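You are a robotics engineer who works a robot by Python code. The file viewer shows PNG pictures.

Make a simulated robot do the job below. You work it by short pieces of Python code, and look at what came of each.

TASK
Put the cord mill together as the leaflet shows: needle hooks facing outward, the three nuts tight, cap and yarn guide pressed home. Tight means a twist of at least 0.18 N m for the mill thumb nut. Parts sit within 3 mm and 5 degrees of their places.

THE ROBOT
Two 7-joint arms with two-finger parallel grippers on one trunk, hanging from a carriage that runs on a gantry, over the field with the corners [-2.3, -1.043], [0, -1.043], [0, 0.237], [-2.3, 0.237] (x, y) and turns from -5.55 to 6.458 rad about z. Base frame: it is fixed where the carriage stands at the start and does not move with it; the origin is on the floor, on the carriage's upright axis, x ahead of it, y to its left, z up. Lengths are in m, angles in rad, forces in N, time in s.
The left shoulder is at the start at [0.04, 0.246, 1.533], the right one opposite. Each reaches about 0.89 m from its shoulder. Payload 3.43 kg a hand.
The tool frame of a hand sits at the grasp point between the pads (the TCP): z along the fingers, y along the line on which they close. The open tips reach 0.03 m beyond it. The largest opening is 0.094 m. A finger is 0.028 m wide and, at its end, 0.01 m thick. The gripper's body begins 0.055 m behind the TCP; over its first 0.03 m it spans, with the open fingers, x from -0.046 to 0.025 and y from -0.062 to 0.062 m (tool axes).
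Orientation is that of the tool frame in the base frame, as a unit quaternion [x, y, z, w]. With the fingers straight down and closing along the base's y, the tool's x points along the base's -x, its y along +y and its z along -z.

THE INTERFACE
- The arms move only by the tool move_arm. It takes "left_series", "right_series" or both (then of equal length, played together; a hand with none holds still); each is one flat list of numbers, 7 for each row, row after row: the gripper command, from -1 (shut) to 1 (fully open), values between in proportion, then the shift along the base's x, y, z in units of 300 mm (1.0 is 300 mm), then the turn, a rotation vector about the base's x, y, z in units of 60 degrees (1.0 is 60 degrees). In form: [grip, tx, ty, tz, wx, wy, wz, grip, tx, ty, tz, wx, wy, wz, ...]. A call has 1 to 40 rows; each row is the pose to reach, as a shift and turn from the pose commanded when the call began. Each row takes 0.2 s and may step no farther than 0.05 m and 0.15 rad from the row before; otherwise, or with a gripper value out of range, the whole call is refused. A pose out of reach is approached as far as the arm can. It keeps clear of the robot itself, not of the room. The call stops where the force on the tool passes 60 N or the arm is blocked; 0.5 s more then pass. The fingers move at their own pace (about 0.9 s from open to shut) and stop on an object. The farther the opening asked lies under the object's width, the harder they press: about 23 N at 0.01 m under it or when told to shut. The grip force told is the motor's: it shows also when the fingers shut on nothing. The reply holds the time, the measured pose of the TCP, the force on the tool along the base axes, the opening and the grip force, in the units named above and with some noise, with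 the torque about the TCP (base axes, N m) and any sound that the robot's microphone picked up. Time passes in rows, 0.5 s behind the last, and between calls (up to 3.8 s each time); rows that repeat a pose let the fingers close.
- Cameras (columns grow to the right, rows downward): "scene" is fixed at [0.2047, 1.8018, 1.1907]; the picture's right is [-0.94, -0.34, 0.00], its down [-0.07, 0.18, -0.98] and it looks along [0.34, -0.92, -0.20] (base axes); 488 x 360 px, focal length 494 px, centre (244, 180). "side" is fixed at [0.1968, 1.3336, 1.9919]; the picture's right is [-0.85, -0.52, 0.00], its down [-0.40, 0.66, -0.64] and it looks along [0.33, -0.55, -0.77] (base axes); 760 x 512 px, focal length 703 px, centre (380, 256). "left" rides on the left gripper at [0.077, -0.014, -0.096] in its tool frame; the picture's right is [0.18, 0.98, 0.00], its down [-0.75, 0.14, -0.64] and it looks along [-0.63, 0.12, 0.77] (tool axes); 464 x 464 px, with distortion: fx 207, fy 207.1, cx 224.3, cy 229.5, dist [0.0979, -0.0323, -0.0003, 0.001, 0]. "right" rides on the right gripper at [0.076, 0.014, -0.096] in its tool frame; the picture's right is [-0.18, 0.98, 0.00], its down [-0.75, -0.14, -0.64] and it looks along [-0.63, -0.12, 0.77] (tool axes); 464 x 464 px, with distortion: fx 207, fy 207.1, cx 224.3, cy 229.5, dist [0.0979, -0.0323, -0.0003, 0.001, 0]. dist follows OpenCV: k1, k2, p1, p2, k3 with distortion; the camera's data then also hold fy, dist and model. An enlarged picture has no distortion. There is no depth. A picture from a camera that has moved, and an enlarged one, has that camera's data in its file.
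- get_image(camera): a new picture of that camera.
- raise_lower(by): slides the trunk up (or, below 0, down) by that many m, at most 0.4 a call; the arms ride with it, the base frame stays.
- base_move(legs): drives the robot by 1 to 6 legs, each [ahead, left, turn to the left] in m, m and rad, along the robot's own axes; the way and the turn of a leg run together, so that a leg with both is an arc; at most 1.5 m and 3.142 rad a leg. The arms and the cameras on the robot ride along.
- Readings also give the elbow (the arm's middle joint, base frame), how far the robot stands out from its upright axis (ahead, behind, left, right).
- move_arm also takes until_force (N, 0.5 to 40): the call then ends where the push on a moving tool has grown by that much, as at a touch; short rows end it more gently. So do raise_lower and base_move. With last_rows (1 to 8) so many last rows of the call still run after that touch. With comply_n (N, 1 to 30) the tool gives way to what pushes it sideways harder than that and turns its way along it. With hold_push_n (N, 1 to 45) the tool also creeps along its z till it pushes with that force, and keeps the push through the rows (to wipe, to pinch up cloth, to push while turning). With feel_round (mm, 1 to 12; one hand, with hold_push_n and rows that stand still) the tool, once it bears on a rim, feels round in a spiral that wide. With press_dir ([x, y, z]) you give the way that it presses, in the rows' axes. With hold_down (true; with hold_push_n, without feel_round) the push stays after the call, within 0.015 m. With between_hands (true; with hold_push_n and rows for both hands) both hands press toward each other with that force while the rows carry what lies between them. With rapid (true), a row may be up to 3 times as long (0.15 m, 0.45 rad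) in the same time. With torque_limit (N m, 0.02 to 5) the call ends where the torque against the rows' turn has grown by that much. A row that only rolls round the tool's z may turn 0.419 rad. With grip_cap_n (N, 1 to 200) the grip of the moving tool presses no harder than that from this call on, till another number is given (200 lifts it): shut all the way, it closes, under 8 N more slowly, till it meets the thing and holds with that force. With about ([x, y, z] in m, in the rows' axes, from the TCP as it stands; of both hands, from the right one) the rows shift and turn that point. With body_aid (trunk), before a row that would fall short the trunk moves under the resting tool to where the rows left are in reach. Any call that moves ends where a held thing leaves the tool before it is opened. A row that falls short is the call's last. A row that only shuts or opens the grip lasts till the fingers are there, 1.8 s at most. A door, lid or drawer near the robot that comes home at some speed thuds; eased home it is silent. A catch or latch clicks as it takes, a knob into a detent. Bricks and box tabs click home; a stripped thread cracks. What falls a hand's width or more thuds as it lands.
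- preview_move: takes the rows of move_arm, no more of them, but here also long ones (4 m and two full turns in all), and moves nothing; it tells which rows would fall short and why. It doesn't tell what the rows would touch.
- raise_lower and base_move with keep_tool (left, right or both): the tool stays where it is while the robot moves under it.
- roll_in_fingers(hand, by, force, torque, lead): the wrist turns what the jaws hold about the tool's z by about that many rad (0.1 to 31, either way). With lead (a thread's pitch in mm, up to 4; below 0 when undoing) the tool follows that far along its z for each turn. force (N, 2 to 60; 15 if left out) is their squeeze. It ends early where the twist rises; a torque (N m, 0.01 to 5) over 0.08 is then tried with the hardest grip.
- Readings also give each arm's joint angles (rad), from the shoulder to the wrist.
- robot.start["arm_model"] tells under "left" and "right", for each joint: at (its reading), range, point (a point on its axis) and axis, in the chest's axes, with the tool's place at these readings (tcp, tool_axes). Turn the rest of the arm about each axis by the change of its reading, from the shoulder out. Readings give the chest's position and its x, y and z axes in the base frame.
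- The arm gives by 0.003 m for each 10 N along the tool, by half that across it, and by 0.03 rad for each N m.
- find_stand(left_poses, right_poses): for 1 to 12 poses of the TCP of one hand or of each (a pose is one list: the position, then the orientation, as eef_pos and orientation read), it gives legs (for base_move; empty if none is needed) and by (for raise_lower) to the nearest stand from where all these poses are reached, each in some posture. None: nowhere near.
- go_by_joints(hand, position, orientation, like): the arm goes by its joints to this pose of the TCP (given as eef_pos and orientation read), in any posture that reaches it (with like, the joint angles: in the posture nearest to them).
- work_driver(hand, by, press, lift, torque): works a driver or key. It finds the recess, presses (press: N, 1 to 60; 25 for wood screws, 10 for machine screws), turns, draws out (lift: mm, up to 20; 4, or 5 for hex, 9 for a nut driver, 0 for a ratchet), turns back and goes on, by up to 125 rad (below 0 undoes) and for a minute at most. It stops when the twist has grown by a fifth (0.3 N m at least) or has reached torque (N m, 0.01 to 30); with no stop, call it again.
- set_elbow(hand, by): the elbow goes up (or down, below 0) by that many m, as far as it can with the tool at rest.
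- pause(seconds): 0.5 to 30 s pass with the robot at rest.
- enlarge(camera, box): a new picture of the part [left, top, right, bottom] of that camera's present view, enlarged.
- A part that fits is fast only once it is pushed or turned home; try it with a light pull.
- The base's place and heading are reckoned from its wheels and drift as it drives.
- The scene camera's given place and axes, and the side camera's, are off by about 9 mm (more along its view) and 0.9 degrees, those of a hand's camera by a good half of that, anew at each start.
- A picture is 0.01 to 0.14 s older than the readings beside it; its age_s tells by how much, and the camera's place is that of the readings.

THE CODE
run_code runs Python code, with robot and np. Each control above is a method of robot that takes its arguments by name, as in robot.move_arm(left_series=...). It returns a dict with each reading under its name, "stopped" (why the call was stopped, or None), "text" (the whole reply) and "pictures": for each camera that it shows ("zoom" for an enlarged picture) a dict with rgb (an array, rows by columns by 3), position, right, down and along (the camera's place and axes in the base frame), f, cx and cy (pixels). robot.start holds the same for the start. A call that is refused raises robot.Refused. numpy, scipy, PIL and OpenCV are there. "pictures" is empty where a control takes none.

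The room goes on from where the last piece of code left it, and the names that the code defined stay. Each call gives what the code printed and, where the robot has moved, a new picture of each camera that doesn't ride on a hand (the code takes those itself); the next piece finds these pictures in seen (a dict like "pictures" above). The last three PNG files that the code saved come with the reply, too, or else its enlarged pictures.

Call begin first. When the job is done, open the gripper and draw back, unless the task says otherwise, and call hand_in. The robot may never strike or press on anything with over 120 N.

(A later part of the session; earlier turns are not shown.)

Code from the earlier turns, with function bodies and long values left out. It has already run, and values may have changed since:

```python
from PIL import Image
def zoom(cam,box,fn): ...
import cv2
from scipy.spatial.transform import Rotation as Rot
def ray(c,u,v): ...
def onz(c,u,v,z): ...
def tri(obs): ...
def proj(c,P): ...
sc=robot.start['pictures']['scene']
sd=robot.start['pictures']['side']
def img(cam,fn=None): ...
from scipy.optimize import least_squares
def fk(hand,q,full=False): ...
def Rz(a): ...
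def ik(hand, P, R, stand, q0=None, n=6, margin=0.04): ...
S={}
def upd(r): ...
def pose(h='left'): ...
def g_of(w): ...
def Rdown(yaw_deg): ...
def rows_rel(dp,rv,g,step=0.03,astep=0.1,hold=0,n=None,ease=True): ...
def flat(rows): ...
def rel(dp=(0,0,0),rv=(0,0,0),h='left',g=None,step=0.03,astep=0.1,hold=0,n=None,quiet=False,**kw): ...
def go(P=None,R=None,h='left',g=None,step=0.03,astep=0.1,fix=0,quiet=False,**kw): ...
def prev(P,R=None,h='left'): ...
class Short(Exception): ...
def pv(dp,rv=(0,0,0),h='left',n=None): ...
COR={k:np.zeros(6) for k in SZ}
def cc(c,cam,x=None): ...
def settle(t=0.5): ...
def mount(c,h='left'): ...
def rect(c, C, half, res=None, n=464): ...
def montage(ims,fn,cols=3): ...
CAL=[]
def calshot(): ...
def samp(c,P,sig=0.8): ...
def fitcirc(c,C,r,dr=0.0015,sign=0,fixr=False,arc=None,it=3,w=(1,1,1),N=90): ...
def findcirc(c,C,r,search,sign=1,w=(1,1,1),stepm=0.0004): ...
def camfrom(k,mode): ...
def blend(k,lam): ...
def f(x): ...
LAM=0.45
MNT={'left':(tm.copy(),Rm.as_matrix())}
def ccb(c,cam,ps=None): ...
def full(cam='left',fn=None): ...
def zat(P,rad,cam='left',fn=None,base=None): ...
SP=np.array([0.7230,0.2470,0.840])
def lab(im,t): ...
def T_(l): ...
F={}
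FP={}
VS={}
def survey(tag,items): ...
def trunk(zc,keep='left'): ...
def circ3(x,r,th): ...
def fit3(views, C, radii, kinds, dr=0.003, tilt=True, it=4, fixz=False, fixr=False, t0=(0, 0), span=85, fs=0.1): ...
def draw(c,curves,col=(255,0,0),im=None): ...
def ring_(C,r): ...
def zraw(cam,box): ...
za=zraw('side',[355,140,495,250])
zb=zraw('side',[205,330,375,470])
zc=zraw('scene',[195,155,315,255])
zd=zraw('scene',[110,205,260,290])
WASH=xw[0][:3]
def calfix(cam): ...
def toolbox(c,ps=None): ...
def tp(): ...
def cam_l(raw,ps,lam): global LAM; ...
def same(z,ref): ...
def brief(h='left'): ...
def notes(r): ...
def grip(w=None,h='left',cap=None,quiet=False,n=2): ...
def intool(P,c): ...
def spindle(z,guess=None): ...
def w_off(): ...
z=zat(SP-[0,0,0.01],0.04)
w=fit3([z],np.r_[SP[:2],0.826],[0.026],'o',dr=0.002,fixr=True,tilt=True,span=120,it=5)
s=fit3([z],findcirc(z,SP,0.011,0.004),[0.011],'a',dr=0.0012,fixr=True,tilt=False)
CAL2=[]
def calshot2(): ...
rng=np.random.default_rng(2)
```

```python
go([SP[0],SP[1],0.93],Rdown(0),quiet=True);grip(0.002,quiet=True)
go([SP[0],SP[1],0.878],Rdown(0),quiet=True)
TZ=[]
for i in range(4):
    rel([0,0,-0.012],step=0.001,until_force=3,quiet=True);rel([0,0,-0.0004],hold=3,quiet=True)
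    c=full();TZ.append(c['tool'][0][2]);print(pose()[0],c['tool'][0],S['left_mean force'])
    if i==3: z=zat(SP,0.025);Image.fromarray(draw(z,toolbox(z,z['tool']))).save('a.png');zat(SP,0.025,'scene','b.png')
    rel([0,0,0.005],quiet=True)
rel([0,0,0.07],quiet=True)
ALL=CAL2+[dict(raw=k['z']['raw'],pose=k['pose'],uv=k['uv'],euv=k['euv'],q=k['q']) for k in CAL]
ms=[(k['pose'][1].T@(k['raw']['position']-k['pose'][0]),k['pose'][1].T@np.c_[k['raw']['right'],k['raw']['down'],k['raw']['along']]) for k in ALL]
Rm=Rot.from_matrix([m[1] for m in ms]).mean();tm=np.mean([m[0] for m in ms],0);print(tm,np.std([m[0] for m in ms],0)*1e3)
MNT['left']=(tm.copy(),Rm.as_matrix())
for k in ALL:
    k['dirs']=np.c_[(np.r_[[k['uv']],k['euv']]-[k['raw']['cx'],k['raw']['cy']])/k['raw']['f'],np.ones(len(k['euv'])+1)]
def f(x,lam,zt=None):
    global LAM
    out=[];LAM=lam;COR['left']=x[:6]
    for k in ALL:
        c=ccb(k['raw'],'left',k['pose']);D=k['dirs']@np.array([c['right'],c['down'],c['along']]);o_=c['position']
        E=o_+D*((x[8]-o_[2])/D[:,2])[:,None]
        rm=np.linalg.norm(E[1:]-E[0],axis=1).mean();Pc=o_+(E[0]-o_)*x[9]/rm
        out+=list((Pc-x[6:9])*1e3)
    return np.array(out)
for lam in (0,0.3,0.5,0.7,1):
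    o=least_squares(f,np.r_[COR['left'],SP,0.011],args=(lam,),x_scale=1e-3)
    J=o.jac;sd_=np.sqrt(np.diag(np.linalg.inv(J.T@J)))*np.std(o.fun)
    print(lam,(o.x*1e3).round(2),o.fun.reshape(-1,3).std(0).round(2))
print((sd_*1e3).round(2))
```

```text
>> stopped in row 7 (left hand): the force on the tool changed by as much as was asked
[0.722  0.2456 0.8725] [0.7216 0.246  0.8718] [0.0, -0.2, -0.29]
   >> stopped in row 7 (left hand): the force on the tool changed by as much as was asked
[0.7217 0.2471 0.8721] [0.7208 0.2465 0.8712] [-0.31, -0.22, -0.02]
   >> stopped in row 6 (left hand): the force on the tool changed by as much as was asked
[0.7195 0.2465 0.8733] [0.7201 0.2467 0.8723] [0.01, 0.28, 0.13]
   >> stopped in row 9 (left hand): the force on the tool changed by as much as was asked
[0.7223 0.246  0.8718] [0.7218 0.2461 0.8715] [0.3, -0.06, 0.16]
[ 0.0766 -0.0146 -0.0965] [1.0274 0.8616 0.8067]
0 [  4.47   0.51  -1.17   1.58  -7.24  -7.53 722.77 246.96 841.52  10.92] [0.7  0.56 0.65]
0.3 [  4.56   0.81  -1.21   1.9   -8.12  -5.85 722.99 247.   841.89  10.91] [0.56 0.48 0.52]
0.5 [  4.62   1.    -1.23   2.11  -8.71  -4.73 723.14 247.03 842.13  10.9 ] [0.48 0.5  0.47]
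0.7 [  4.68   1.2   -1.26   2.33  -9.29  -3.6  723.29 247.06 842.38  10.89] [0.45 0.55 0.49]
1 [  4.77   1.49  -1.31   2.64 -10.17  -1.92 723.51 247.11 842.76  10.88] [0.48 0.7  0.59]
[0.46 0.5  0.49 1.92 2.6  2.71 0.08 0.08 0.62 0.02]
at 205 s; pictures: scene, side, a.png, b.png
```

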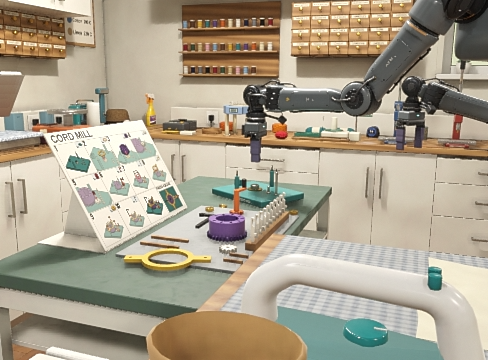

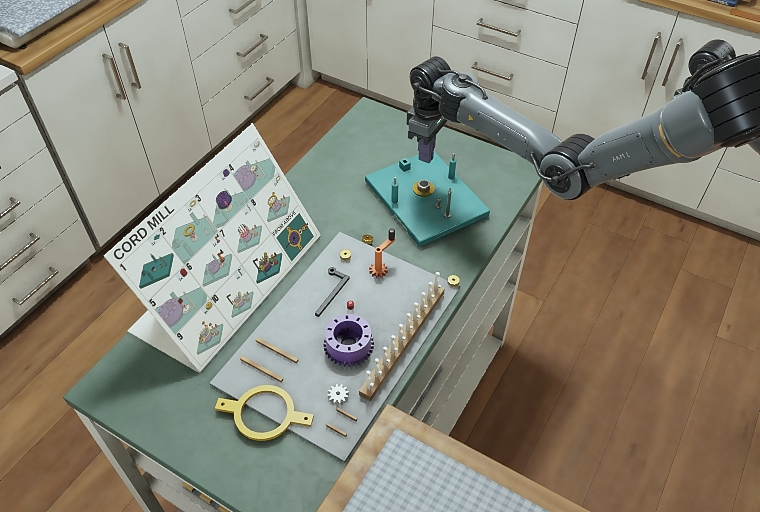

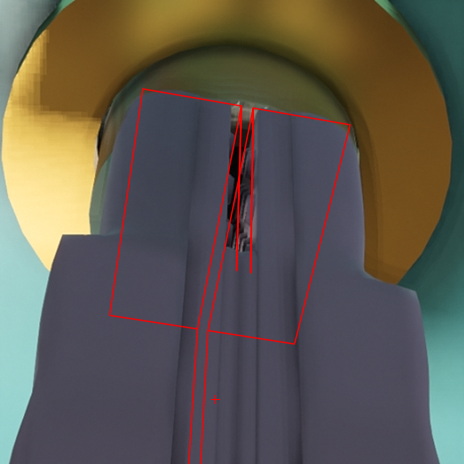

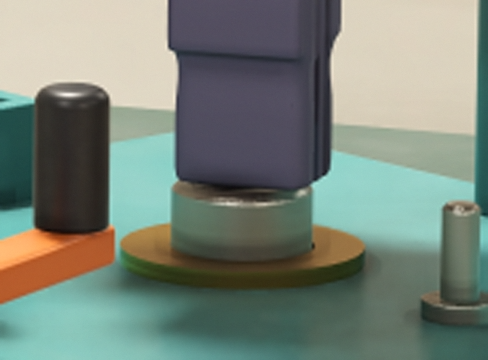

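```python
o=least_squares(f,np.r_[COR['left'],SP,0.011],args=(0.55,),x_scale=1e-3);f(o.x,0.55);COR['left']=o.x[:6].copy();LAM=0.55
SP=o.x[6:9].copy();RD=o.x[9];print(SP,RD)
W_=[ccb(k['w']['raw'],'left',k['pose']) for k in CAL]
for k in F:
    if k.startswith('corner'): continue
    FP[k],e=T_(F[k]);d=FP[k]-SP;print(k,FP[k],e,'r %.4f ang %.1f dz %.4f'%(np.hypot(*d[:2]),np.degrees(np.arctan2(d[1],d[0])),d[2]))
def redo(c):
    # re-derive a stored view with the present calibration
    p,R=c['tool'];t_,R_=MNT['left'];k=dict(c['raw']);k['position']=p+R@t_;k['right'],k['down'],k['along']=(R@R_).T
    o=cc(k,'left');o['tool']=c['tool'];o['raw']=c['raw'];return o
for t in VS:
    for k in VS[t]: VS[t][k]=redo(VS[t][k])
xw=fit3([VS[k]['wash'] for k in 'cde'],WASH,[0.0155,0.026],'io');print(xw);WASH=xw[0][:3]
h1=tri([(VS['c']['ring'],280,569-464),(VS['d']['ring'],1228-928,127),(VS['e']['ring'],1117-928,559-464)]);print(h1)
h2=onz(VS['e']['ring'],1202-928,811-464,h1[0][2]);print(h2,np.linalg.norm(h2-h1[0]))
OBS={'side':[(za,SP,375,203),(za,FP['postB_tip'],241,175),(za,FP['postA_tip'],513,65),(za,FP['idler_tip'],447,275),(za,FP['crank_tip'],497,228),(za,FP['socket'],287,100),(za,FP['postB_sh'],241,204),(za,FP['idler_collar'],444,304),(za,FP['crank_collar'],484,349),(zb,WASH,495,413),(zb,h1[0],437,323),(zb,h2,134,270)],
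'scene':[(zc,FP['postB_tip'],179,57),(zc,FP['postA_tip'],305,38),(zc,FP['crank_tip'],322,50),(zc,FP['idler_tip'],292,111),(zc,SP,245,108),(zd,WASH,367,241),(zd,h1[0],311,212),(zd,h2,66,211)]}
calfix('side');calfix('scene')
p,e=tri([(VS['b']['cyl'],249,229),(VS['c']['cyl'],228,222)]);print(p,e)
for zz in(0.85,):
    print(np.linalg.norm(onz(VS['b']['cyl'],135,235,p[2])-p),np.linalg.norm(onz(VS['b']['cyl'],72,235,p[2])-p))
xc=fit3([VS['b']['cyl'],VS['c']['cyl']],p,[0.028,0.044],'aa',dr=0.004,tilt=False,it=6);print(xc)
montage([draw(VS[k]['cyl'],[ring_(xc[0],xc[0][5]),ring_(xc[0],xc[0][6])]) for k in 'bc']+[rect(VS['b']['cyl'],xc[0][:3],0.05)],'a.png')
```

```text
[0.7232 0.247  0.8422] 0.010899682935844179
postA_tip [0.685  0.1775 0.8988] [0.7  0.29 0.82 0.23] r 0.0793 ang -118.8 dz 0.0566
postB_tip [0.7618 0.3172 0.8969] [0.94 0.53 0.42 0.65] r 0.0801 ang 61.2 dz 0.0547
postA_sh [0.6848 0.1775 0.878 ] [0.46 1.21 0.58 0.65 0.86] r 0.0794 ang -118.9 dz 0.0358
postB_sh [0.7616 0.3172 0.877 ] [0.5  0.31 0.05 0.22] r 0.0799 ang 61.3 dz 0.0348
idler_tip [0.6656 0.279  0.8471] [0.38 0.42 0.55 0.08 0.7  1.09] r 0.0659 ang 151.0 dz 0.0049
idler_collar [0.6656 0.2788 0.8274] [0.37 0.53 0.28 0.2  0.23 0.69] r 0.0657 ang 151.1 dz -0.0147
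crank_tip [0.6338 0.2962 0.9079] [0.13 0.19 0.09] r 0.1021 ang 151.2 dz 0.0657
crank_collar [0.6338 0.2965 0.8261] [0.32 0.36 0.29 0.7  0.4 ] r 0.1021 ang 151.0 dz -0.0161
socket [0.7974 0.2062 0.8441] [0.32 0.52 0.47 0.1  0.37] r 0.0847 ang -28.8 dz 0.0019
(array([ 0.5739,  0.9047,  0.8087, -0.0038,  0.0004,  0.0155,  0.0261]), 0.078, 0.89)
(array([0.6242, 0.881 , 0.8135]), [0.0006145985198869021, 0.0009974166205956765, 0.0005290355198817481])
[0.7744 0.9364 0.8135] 0.16006060669045033
side [-5.355   4.9053 -3.531   9.9158  9.1029  2.1115]
[[-0.32  0.29  0.15 -0.23  0.46 -0.13  0.06 -0.07  0.02 -0.03  0.35 -0.54]
 [-0.92  0.65 -0.41 -0.48  0.68  0.54  1.12 -1.13  0.19  0.   -0.07 -0.15]]
scene [-5.0094  9.568   5.846   2.0381  9.6573 -1.5735]
[[ 0.18 -0.2   0.46  0.87 -1.08  0.48 -0.54 -0.16]
 [ 1.13 -0.63  1.06  0.74 -1.96 -0.37 -0.38  0.4 ]]
[0.6386 0.7    0.8562] [0.0013169191876395028, 0.0013169191876395826]
0.028259207508176103 0.043965282137173704
(array([0.6438, 0.7013, 0.8538, 0.    , 0.    , 0.0287, 0.0445]), 0.068, 0.97)
at 205 s; pictures: a.png
```

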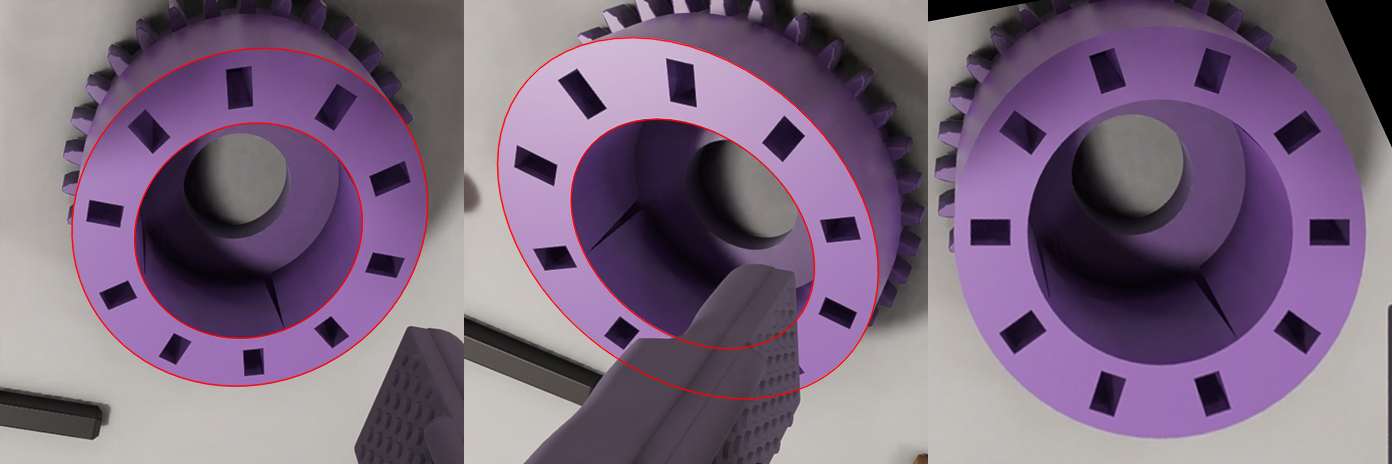

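```python
lp={}
zs=cc(zraw('side',[272,212,320,260]),'side');Image.fromarray(zs['rgb']).save('a.png')
pts={'tn':((44,134),(105,256)),'tf':((141,120),(253,124)),'bn':((107,251),(201,372)),'bf':((188,208),(320,237))}
for k,(a,b) in pts.items(): lp[k]=tri([(cc(sc,'scene'),*a),(cc(sd,'side'),*b)])[0]
print(lp)
def planeview(c,O,U,V,w,h,ppm):
    nu,nv=int(w*ppm),int(h*ppm);a,b=np.meshgrid(np.arange(nu)/ppm,np.arange(nv)/ppm)
    P=O+a.reshape(-1,1)*U+b.reshape(-1,1)*V;uv=proj(c,P).astype(np.float32)-0.5
    return cv2.remap(c['rgb'],uv[:,0].reshape(nv,nu),uv[:,1].reshape(nv,nu),cv2.INTER_CUBIC)
U=(lp['tf']+lp['bf']-lp['tn']-lp['bn']);U/=np.linalg.norm(U);V=(lp['bn']+lp['bf']-lp['tn']-lp['tf']);V-=U*(U@V);V/=np.linalg.norm(V)
def panel(u,v,fn,s=0.1):
    O=lp['tn']+u*U+v*V;c=zat(O+(U+V)*s/2,s*0.62,'side');im=planeview(c,O,U,V,s,s,8000);Image.fromarray(im).save(fn)
panel(0.30,0.19,'b.png');panel(0.20,0.19,'c.png')
```

```text
{'tn': array([1.0069, 0.9038, 1.0646]), 'tf': array([1.0066, 0.4885, 1.067 ]), 'bn': array([0.8576, 0.9012, 0.8057]), 'bf': array([0.8562, 0.4898, 0.8069])}
at 205 s; pictures: a.png, b.png, c.png
```

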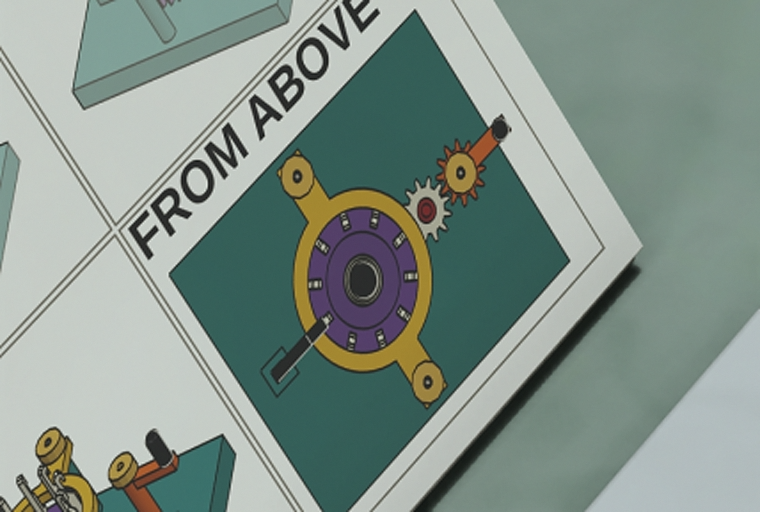

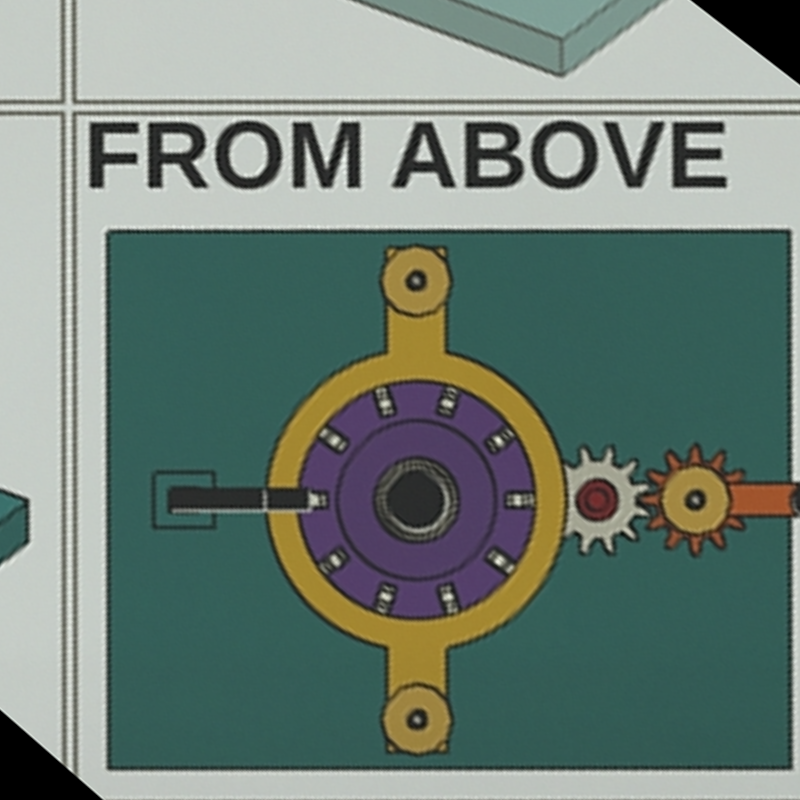

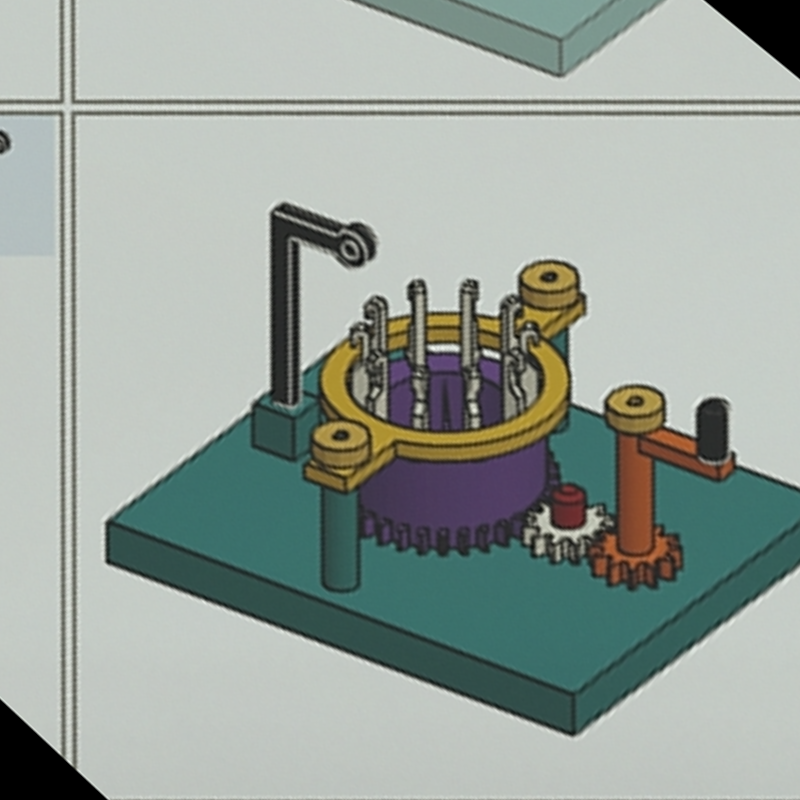

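```python
CYL=xc[0][:3].copy()
def slots(c,C,rs=0.0367):
    # phase of the ten slots from darkness round the slot circle
    th=np.radians(np.arange(0,360,0.5));v=0
    for r in (rs-0.002,rs,rs+0.002):
        v=v+samp(c,circ3(np.r_[C[:3],0,0],r,th)).sum(1)
    v=np.nan_to_num(v,nan=np.nanmedian(v));dark=(v<0.55*np.median(v)).astype(float)
    return np.degrees(np.angle((dark*np.exp(10j*th)).sum()))/10%36
def cylfit(z,C,**k): return fit3([z],C,[0.0286,0.0444],'aa',dr=0.003,tilt=False,it=5,**k)
go([0.70,0.33,0.97],Rdown(-30),g=1.0,quiet=True)
go([CYL[0],CYL[1],0.96],Rdown(-45),quiet=True);go([CYL[0],CYL[1],0.92],Rdown(-45),hold=2)
z=zat(CYL,0.065);x=cylfit(z,CYL,fixz=True);print(x,slots(z,x[0]));VS['f']={'cyl':z}
xc=fit3([VS[k]['cyl'] for k in 'bcf'],CYL,[0.0286,0.0444],'aa',dr=0.002,tilt=False,it=5);print(xc)
Image.fromarray(draw(z,[ring_(x[0],x[0][5]),ring_(x[0],x[0][6])])).save('a.png')
im=rect(z,np.r_[x[0][:2],0.8165],0.06,n=800);Image.fromarray(im).save('b.png')
```

```text
L t=212.0 p [0.6447 0.7018 0.921 ] z [-0.005  0.004 -1.   ] yaw -44.9 F [0.41, 0.38, -0.04] T [0.03, 0.0, 0.0] gap 0.0937 gf 0.0 
(array([0.6446, 0.7024, 0.8538, 0.    , 0.    , 0.0286, 0.0445]), 0.044, 0.98) 17.974195641724332
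(array([0.6438, 0.7014, 0.8537, 0.    , 0.    , 0.0287, 0.0445]), 0.086, 0.86)
at 212 s; pictures: scene, side, a.png, b.png
```

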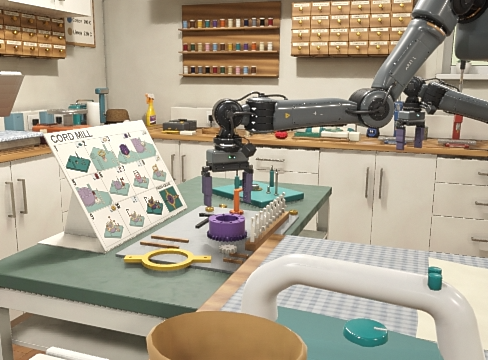

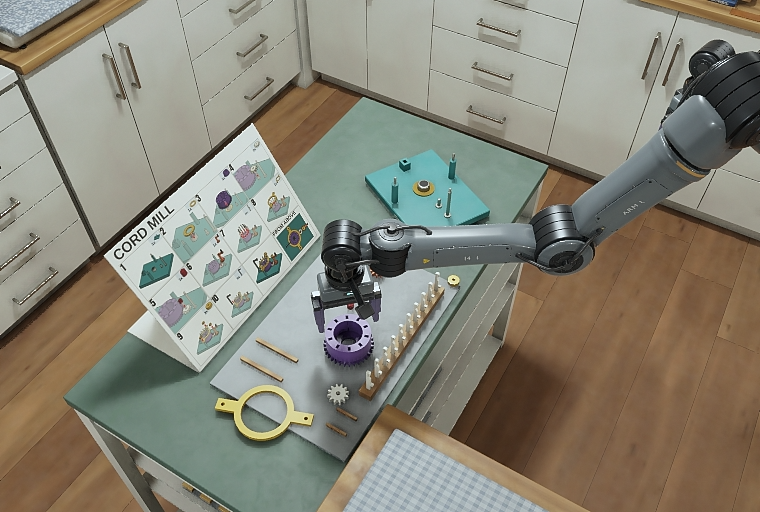

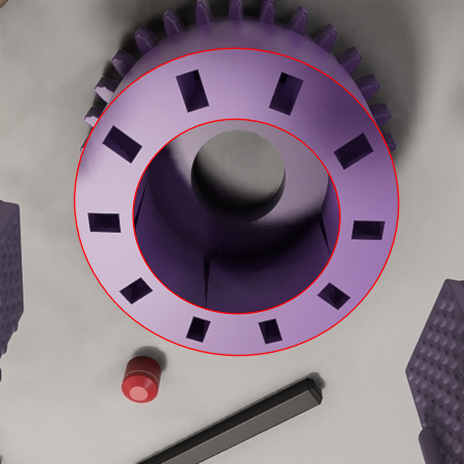

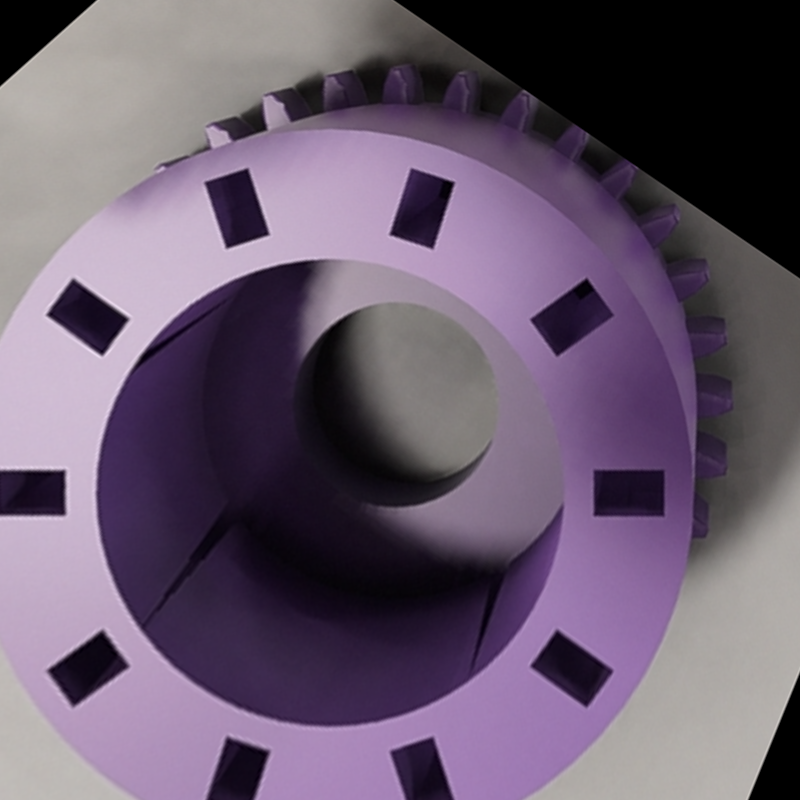

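```python
trunk(1.37)
go([CYL[0],CYL[1],0.892],Rdown(-45),step=0.015,hold=1)
z=zat(CYL,0.065);x=cylfit(z,CYL,fixr=True);d=intool(x[0][:3],z);print(x,d)
rel(z['tool'][1]@[d[0],d[1],0]*[1,1,0],quiet=True)
r=rel([0,0,-0.034],step=0.004,until_force=4)
assert not r['stopped']
grip(0.07)
rel([0,0,0.02],step=0.005,hold=2)
z=zat(pose()[0]-[0,0,0.015],0.06);x=cylfit(z,pose()[0]-[0,0,0.004],fixr=True);ct=intool(x[0][:3],z);print(x,ct,slots(z,x[0]))
print(fit3([z],x[0][:3],[0.0286,0.0444],'aa',dr=0.001,tilt=True,fixr=True))
Image.fromarray(draw(z,[ring_(x[0],x[0][5]),ring_(x[0],x[0][6])])).save('a.png')
```

```text
L t=214.0 p [0.6415 0.7021 0.8931] z [ 0.    -0.004 -1.   ] yaw -45.0 F [0.8, 1.5, 0.4] T [-0.03, -0.01, 0.02] gap 0.0937 gf 0.1 
(array([0.643 , 0.7029, 0.8531, 0.    , 0.    , 0.0286, 0.0444]), 0.045, 0.97) [-0.0004  0.0021  0.0398]
L t=216.7 p [0.6441 0.7023 0.8556] z [-0.    -0.006 -1.   ] yaw -45.0 F [0.5, 0.2, -0.4] T [-0.01, 0.02, -0.02] gap 0.0937 gf 0.1 
L t=217.7 p [0.644  0.7022 0.8559] z [ 0.008 -0.001 -1.   ] yaw -44.9 F [0.03, -0.27, 0.3] T [0.06, -0.03, -0.03] gap 0.09 gf 23.4 
L t=219.0 p [0.6444 0.704  0.8778] z [ 0.008 -0.001 -1.   ] yaw -44.9 F [0.07, -0.25, -1.59] T [-0.02, 0.01, -0.03] gap 0.09 gf 23.0 
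(array([0.6439, 0.7037, 0.874 , 0.    , 0.    , 0.0286, 0.0444]), 0.046, 0.96) [ 0.0001 -0.0001  0.0038] 17.855451545729032
(array([ 0.6439,  0.7037,  0.8741, -0.001 ,  0.002 ,  0.0286,  0.0444]), 0.045, 0.96)
at 219 s; pictures: scene, side, a.png
```

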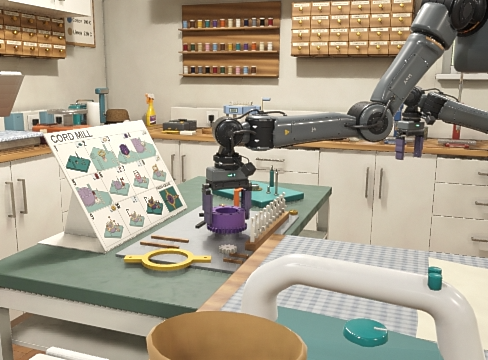

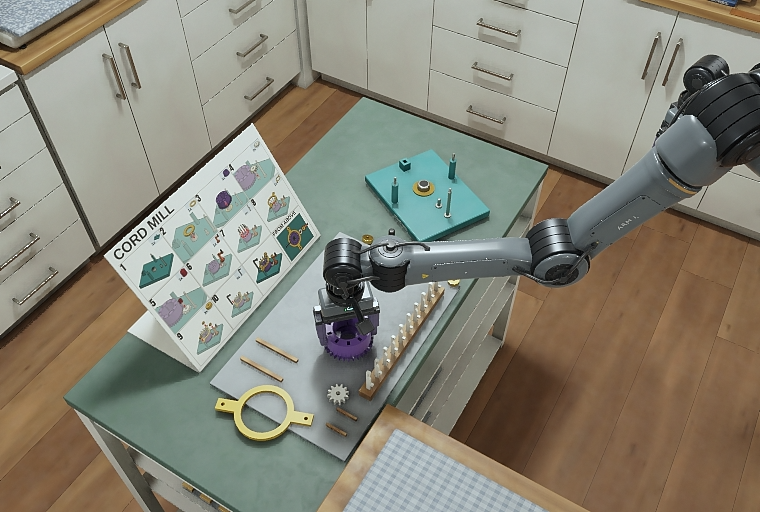

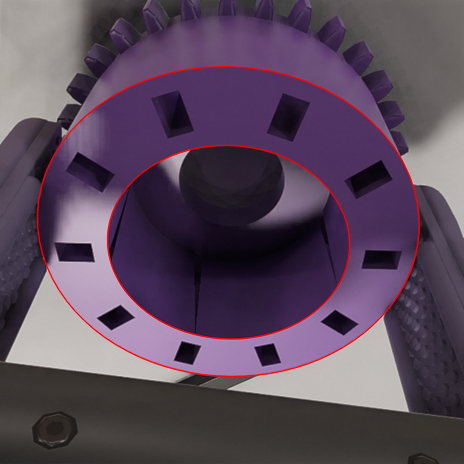

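```python
Rc_t=z['tool'][1].T@Rot.from_rotvec([-0.001,0.002,0]).as_matrix()@Rz(np.radians(89.86))   # cylinder frame in tool
def Rfor(Robj,Rin): return Robj@Rin.T
Rp=Rfor(Rz(np.radians(151.1)),Rc_t)
upd(robot.raise_lower(by=0.10))
go([0.70,0.40,0.98],Rdown(-10),quiet=True)
go([SP[0],SP[1],0.975],Rp,quiet=True)
go([SP[0],SP[1],0.94],Rp,quiet=True,step=0.015)
trunk(1.41)
go([SP[0],SP[1],0.899],Rp,step=0.01,hold=2)
z=zat(SP+[0,0,0.03],0.055);x=cylfit(z,pose()[0]-[0,0,0.004],fixr=True);print(x,intool(x[0][:3],z),slots(z,x[0]),151.1%36)
z2=zat(SP+[0,0,0.005],0.022)
Image.fromarray(draw(z2,[ring_(SP,RD),ring_(x[0][:3]-[0,0,0.0375],0.0155),ring_(x[0][:3]-[0,0,0.0475],0.0155)])).save('a.png');zat(SP+[0,0,0.01],0.05,'scene','b.png')
```

```text
L t=229.6 p [0.723  0.2473 0.8976] z [ 0.008  0.003 -1.   ] yaw 16.2 F [0.44, 0.0, -1.72] T [0.02, 0.0, 0.04] gap 0.09 gf 23.1 
(array([0.7237, 0.2464, 0.8933, 0.    , 0.    , 0.0286, 0.0444]), 0.048, 0.95) [ 0.0001 -0.0002  0.0037] 7.210726180764327 7.099999999999994
at 230 s; pictures: scene, side, a.png, b.png
```

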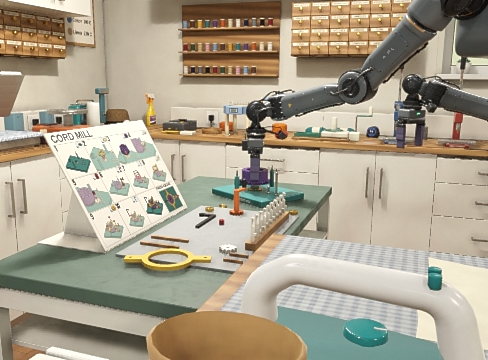

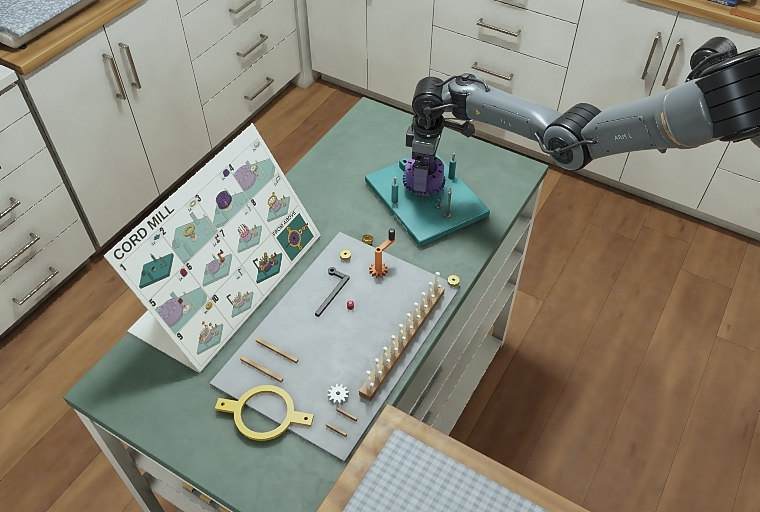

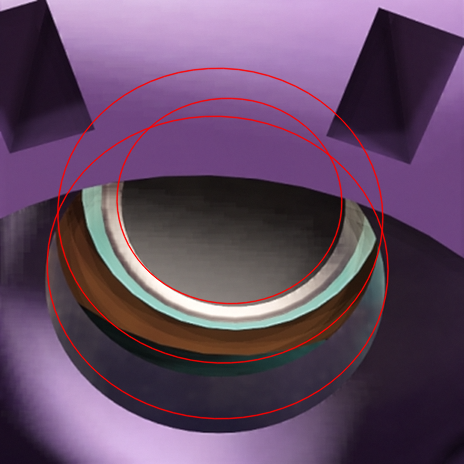

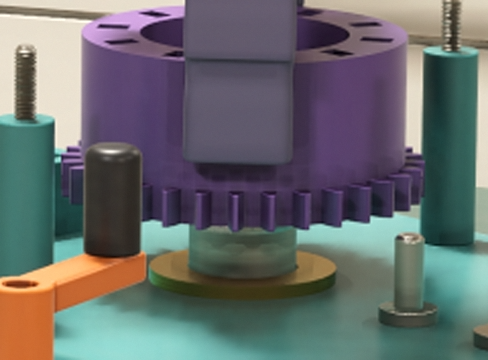

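```python
rel([-0.0003,0.0009,0],quiet=True)
r=rel([0,0,-0.022],step=0.002,until_force=6)
z=zat(SP+[0,0,0.03],0.055);x=cylfit(z,pose()[0]-[0,0,0.004],fixr=True);print(x,intool(x[0][:3],z),slots(z,x[0]))
Image.fromarray(z['rgb']).save('a.png');zat(SP+[0,0,0.0],0.05,'scene','b.png')
```

```text
L t=232.7 p [0.7236 0.2487 0.877 ] z [ 0.008  0.003 -1.   ] yaw 16.3 F [1.9, -0.1, -1.5] T [-0.05, -0.05, -0.01] gap 0.09 gf 23.2 
(array([0.7227, 0.248 , 0.8729, 0.    , 0.    , 0.0286, 0.0444]), 0.049, 0.89) [ 0.0001 -0.0002  0.0037] 7.013834655819307
at 233 s; pictures: scene, side, a.png, b.png
```

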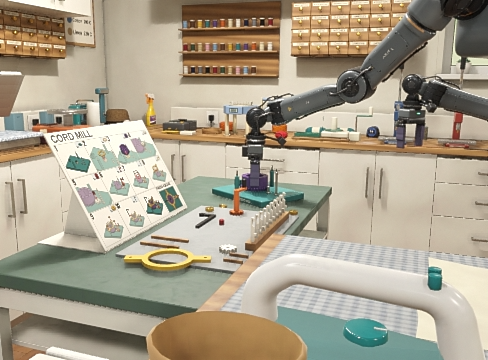

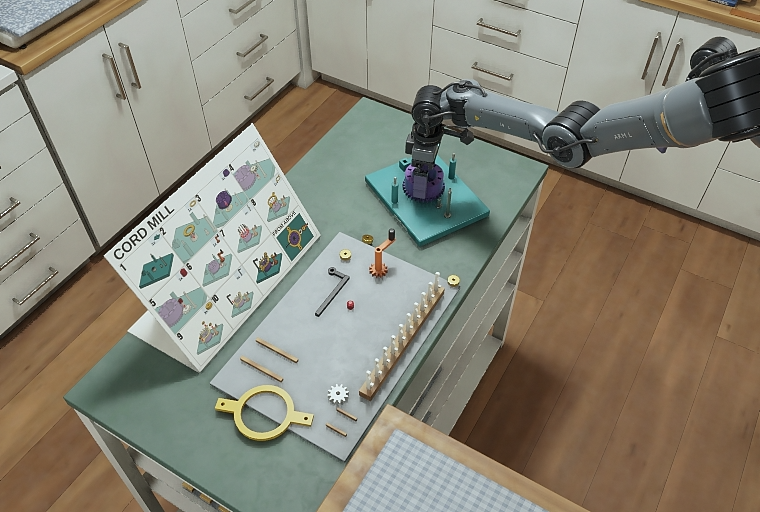

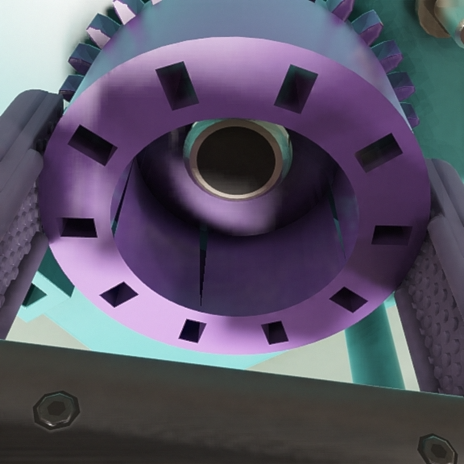

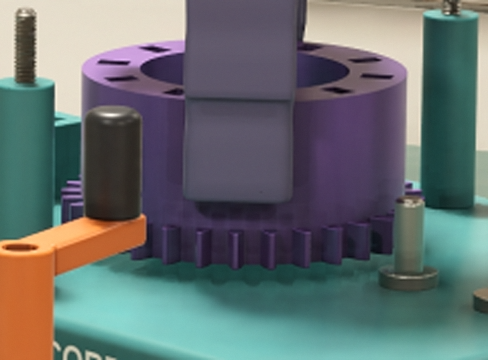

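```python
r=rel([0,0,-0.008],step=0.001,until_force=5)
rel([0,0,-0.0005],hold=3)
z=zat(SP+[0,0,0.03],0.055);x=cylfit(z,pose()[0]-[0,0,0.004],fixr=True);print(x,intool(x[0][:3],z),slots(z,x[0]))
grip(0.094)
rel([0,0,0.045],step=0.01,until_force=4)
go([SP[0],SP[1],0.95],Rdown(16),hold=2)
z=zat(SP+[0,0,0.02],0.06);x=cylfit(z,SP+[0,0,0.03],fixr=True);print(x,slots(z,x[0]))
s=fit3([z],findcirc(z,SP,RD,0.004),[RD],'o',dr=0.0012,fixr=True,tilt=False,span=120);print(s)
print(fit3([z],x[0][:3],[0.0286,0.0444],'aa',dr=0.001,tilt=True,fixr=True))
Image.fromarray(z['rgb']).save('a.png');zat(SP+[0,0,0.0],0.05,'scene','b.png')
```

```text
>> stopped in row 4 (left hand): the force on the tool changed by as much as was asked
L t=233.9 p [0.7235 0.2486 0.877 ] z [ 0.006  0.003 -1.   ] yaw 16.2 F [-0.5, -0.3, -2.7] T [0.01, -0.01, 0.03] gap 0.09 gf 22.8 STOP
L t=234.8 p [0.7235 0.2486 0.8769] z [ 0.008  0.003 -1.   ] yaw 16.2 F [0.01, 0.03, -0.64] T [0.01, 0.0, -0.03] gap 0.09 gf 23.2 
(array([0.7226, 0.2478, 0.8729, 0.    , 0.    , 0.0286, 0.0444]), 0.068, 0.91) [ 0.0001 -0.0002  0.0037] 7.047801417894948
L t=235.7 p [0.7229 0.2467 0.8738] z [ 0.006  0.003 -1.   ] yaw 16.2 F [-0.54, -0.02, 0.94] T [-0.01, 0.02, 0.01] gap 0.0939 gf 0.0 
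L t=237.9 p [0.7231 0.2485 0.9227] z [ 0.008  0.003 -1.   ] yaw 16.2 F [-0.2, -0.3, -0.2] T [0.0, -0.02, 0.0] gap 0.0939 gf 0.0 
L t=238.7 p [0.7222 0.2469 0.948 ] z [-0.002  0.002 -1.   ] yaw 16.2 F [-0.02, -0.16, 0.62] T [-0.01, -0.03, 0.0] gap 0.0939 gf 0.2 
(array([0.7216, 0.2472, 0.8736, 0.    , 0.    , 0.0286, 0.0444]), 0.046, 0.98) 7.151562514262936
(array([0.7226, 0.2473, 0.8414, 0.    , 0.    , 0.0109]), 0.023, 1.0)
(array([ 0.7216,  0.2472,  0.8736, -0.0019, -0.0004,  0.0286,  0.0444]), 0.045, 0.97)
at 239 s; pictures: scene, side, a.png, b.png
```

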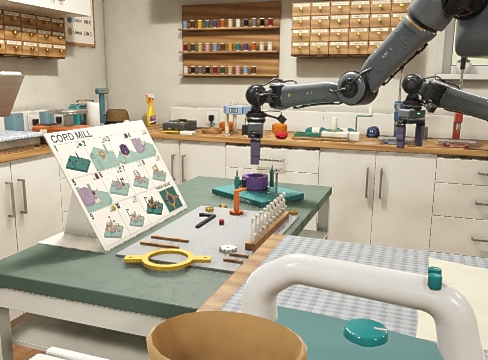

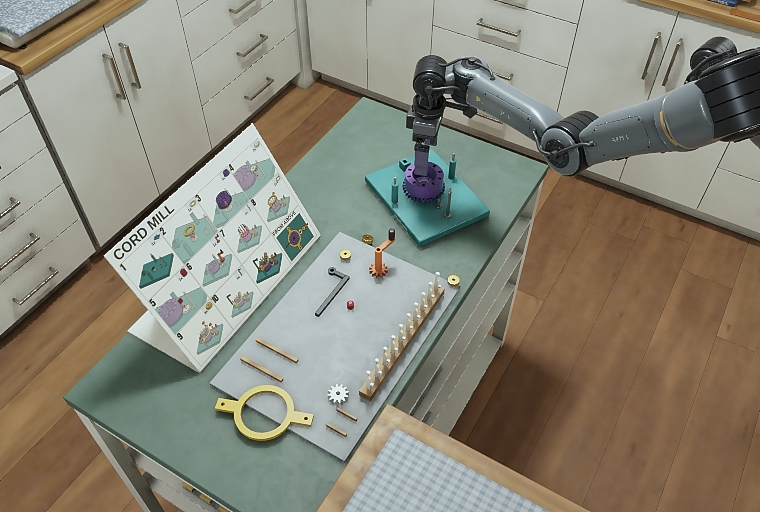

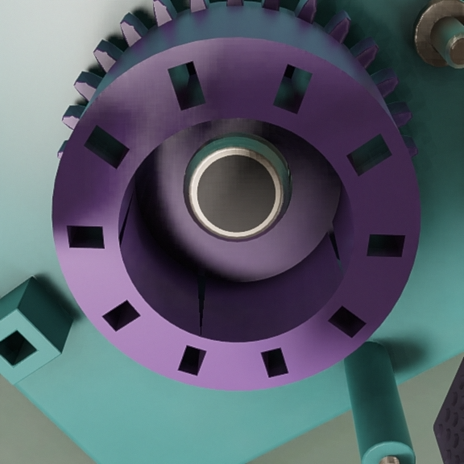

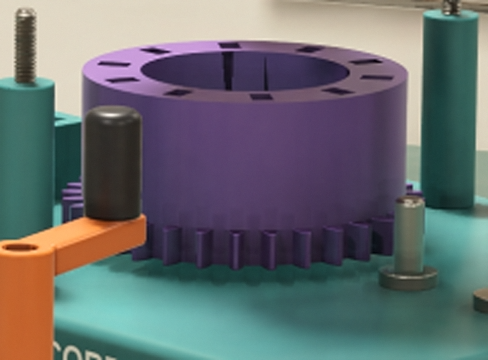

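```python
p,e=tri([(VS['c']['idl'],683-464,240),(VS['d']['idl'],232,232),(VS['e']['idl'],232,232)]);print(p,e)
montage([VS[k]['idl']['rgb'] for k in 'cde'],'a.png')
go([0.70,0.33,0.97],Rdown(0),g=g_of(0.056),quiet=True)
trunk(1.44)
go([0.61,0.78,0.96],Rdown(0),quiet=True)
trunk(1.34)
go([0.598,0.807,0.89],Rdown(0),hold=2)
z=zat([0.598,0.807,0.816],0.03,fn='b.png');VS['g']={'idl':z}
```

```text
[0.5998 0.8072 0.8156] [0.0011133490104217123, 0.0009923507799853718, 0.0004809676768641048]
L t=248.7 p [0.5992 0.8055 0.89  ] z [-0.004 -0.006 -1.   ] yaw -0.2 F [0.14, 0.37, -0.45] T [0.03, 0.01, -0.03] gap 0.056 gf 0.0
at 249 s; pictures: scene, side, a.png, b.png
```

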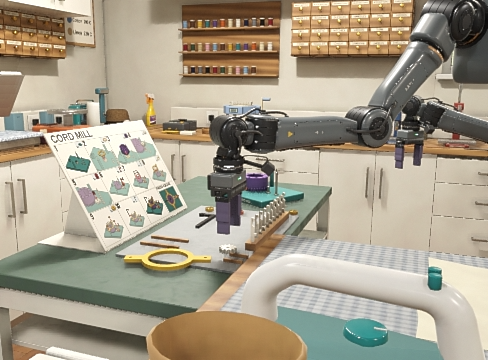

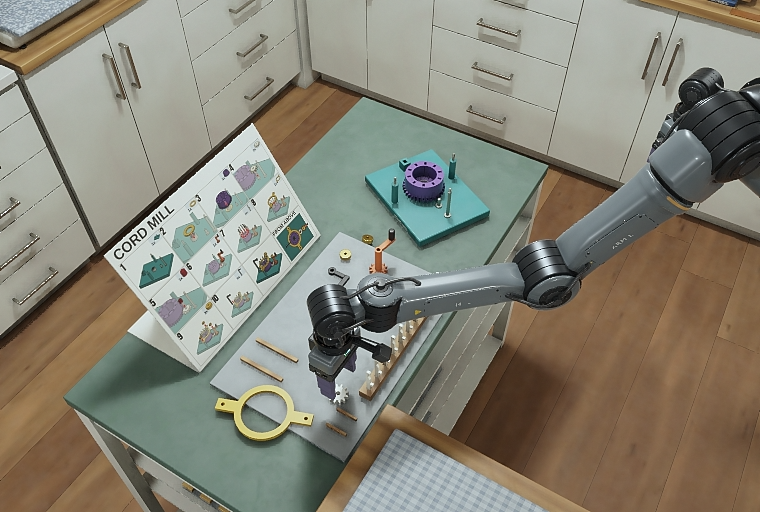

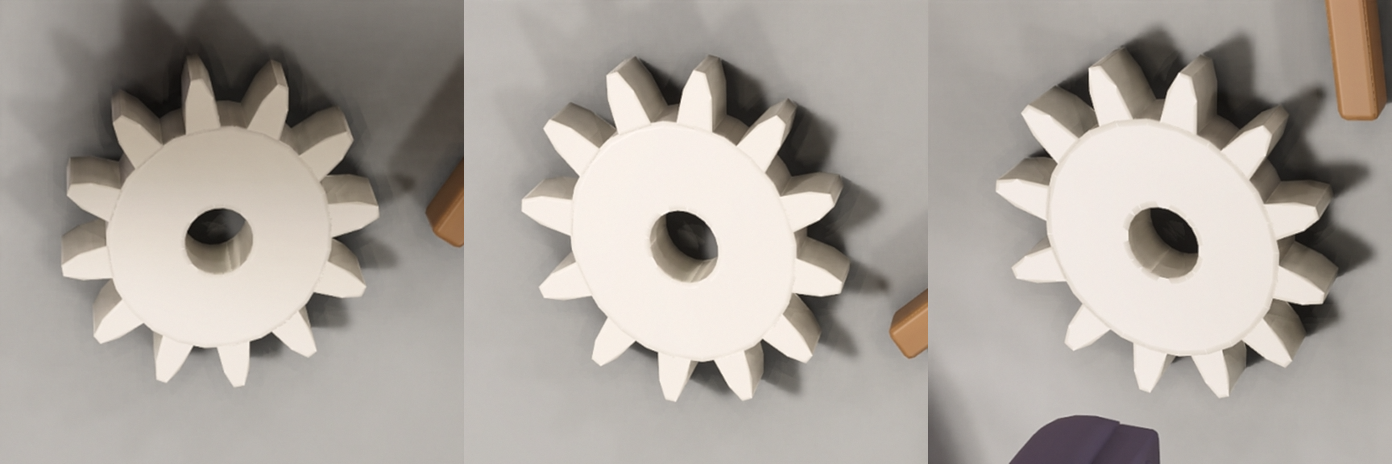

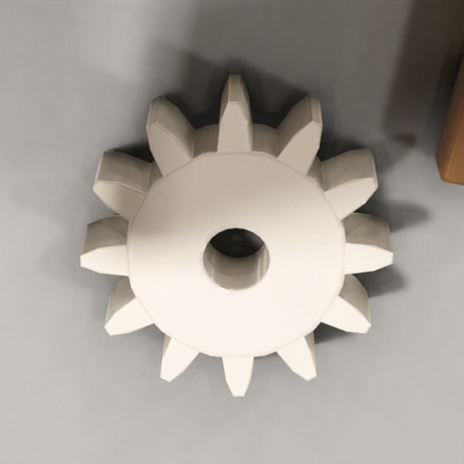

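```python
p,e=tri([(VS['c']['idl'],219,240),(VS['d']['idl'],685-464,246),(VS['e']['idl'],1163-928,241),(z,236,259)]);print(p,e)
xi=fit3([VS[k]['idl'] for k in 'cdeg'],p,[0.0043],'i',dr=0.001,tilt=False,span=100);print(xi)
IDL=xi[0][:3].copy()
tips=[(237,397),(166,381),(108,333),(81,260),(96,186),(152,124),(236,101),(316,125),(376,186),(392,260),(368,329),(311,380)]
E=np.array([onz(z,*t,IDL[2]) for t in tips]);c0=E.mean(0);d=E-c0
ang=np.arctan2(d[:,1],d[:,0]);ph=np.degrees(np.angle(np.exp(12j*ang).sum()))/12;print(c0,np.hypot(d[:,0],d[:,1]),ph)
zz=zat(IDL,0.075);im=rect(zz,np.r_[IDL[:2],0.814],0.06,n=600);Image.fromarray(im).save('a.png')
```

```text
[0.6009 0.8076 0.8166] [0.0011161830780393304, 0.0006976214445601011, 0.0006751299179506423, 0.0009305975440460406]
(array([0.6003, 0.8081, 0.8196, 0.    , 0.    , 0.0043]), 0.075, 0.76)
[0.6004 0.8082 0.8196] [0.0201 0.0201 0.0201 0.02   0.02   0.0203 0.0203 0.02   0.02   0.02   0.0199 0.0201] 10.96317779594191
at 249 s; pictures: a.png
```

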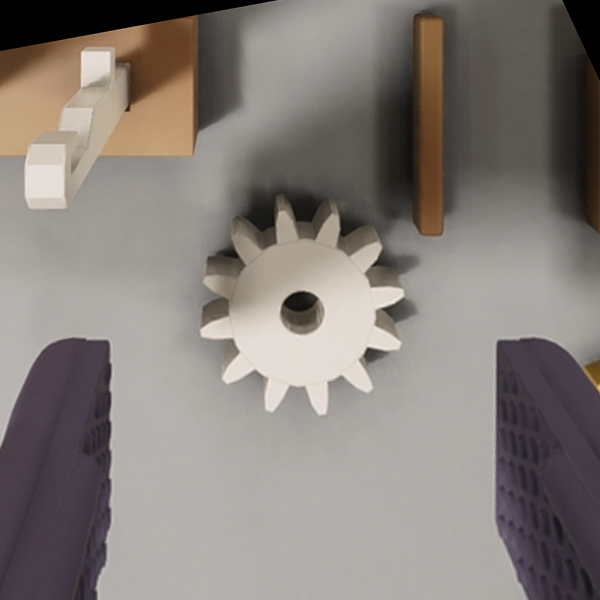

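```python
Ri=Rdown(-94.0)
go([IDL[0],IDL[1],0.925],None,quiet=True)
go([IDL[0],IDL[1],0.925],Ri,g=g_of(0.048),quiet=True,astep=0.14)
go([IDL[0],IDL[1],0.86],Ri,step=0.015,hold=2)
z=zat(IDL,0.035);x=fit3([z],IDL,[0.0043],'i',dr=0.0015,tilt=False,span=100,fixz=True);d=intool(x[0][:3],z);print(x,d)
Image.fromarray(draw(z,toolbox(z,z['tool'])+[ring_(x[0],0.0043),ring_(x[0],0.0201)])).save('a.png')
rel(z['tool'][1]@[d[0],d[1],0]*[1,1,0],quiet=True)
r=rel([0,0,-0.026],step=0.003,until_force=3)
zat(IDL,0.04,'left','b.png');zat(IDL,0.035,'scene','c.png')
```

```text
L t=253.9 p [0.599  0.8078 0.8628] z [ 0.001 -0.004 -1.   ] yaw -94.0 F [-0.03, 0.15, -0.54] T [0.0, 0.02, -0.01] gap 0.0481 gf 0.2 
(array([0.6   , 0.8089, 0.8196, 0.    , 0.    , 0.0043]), 0.022, 1.0) [0.0015 0.0009 0.0418]
L t=256.5 p [0.6005 0.8102 0.8381] z [-0.002 -0.004 -1.   ] yaw -93.8 F [-0.5, 0.3, 3.6] T [0.02, 0.15, -0.01] gap 0.0485 gf 0.6
at 257 s; pictures: scene, side, a.png, b.png, c.png
```

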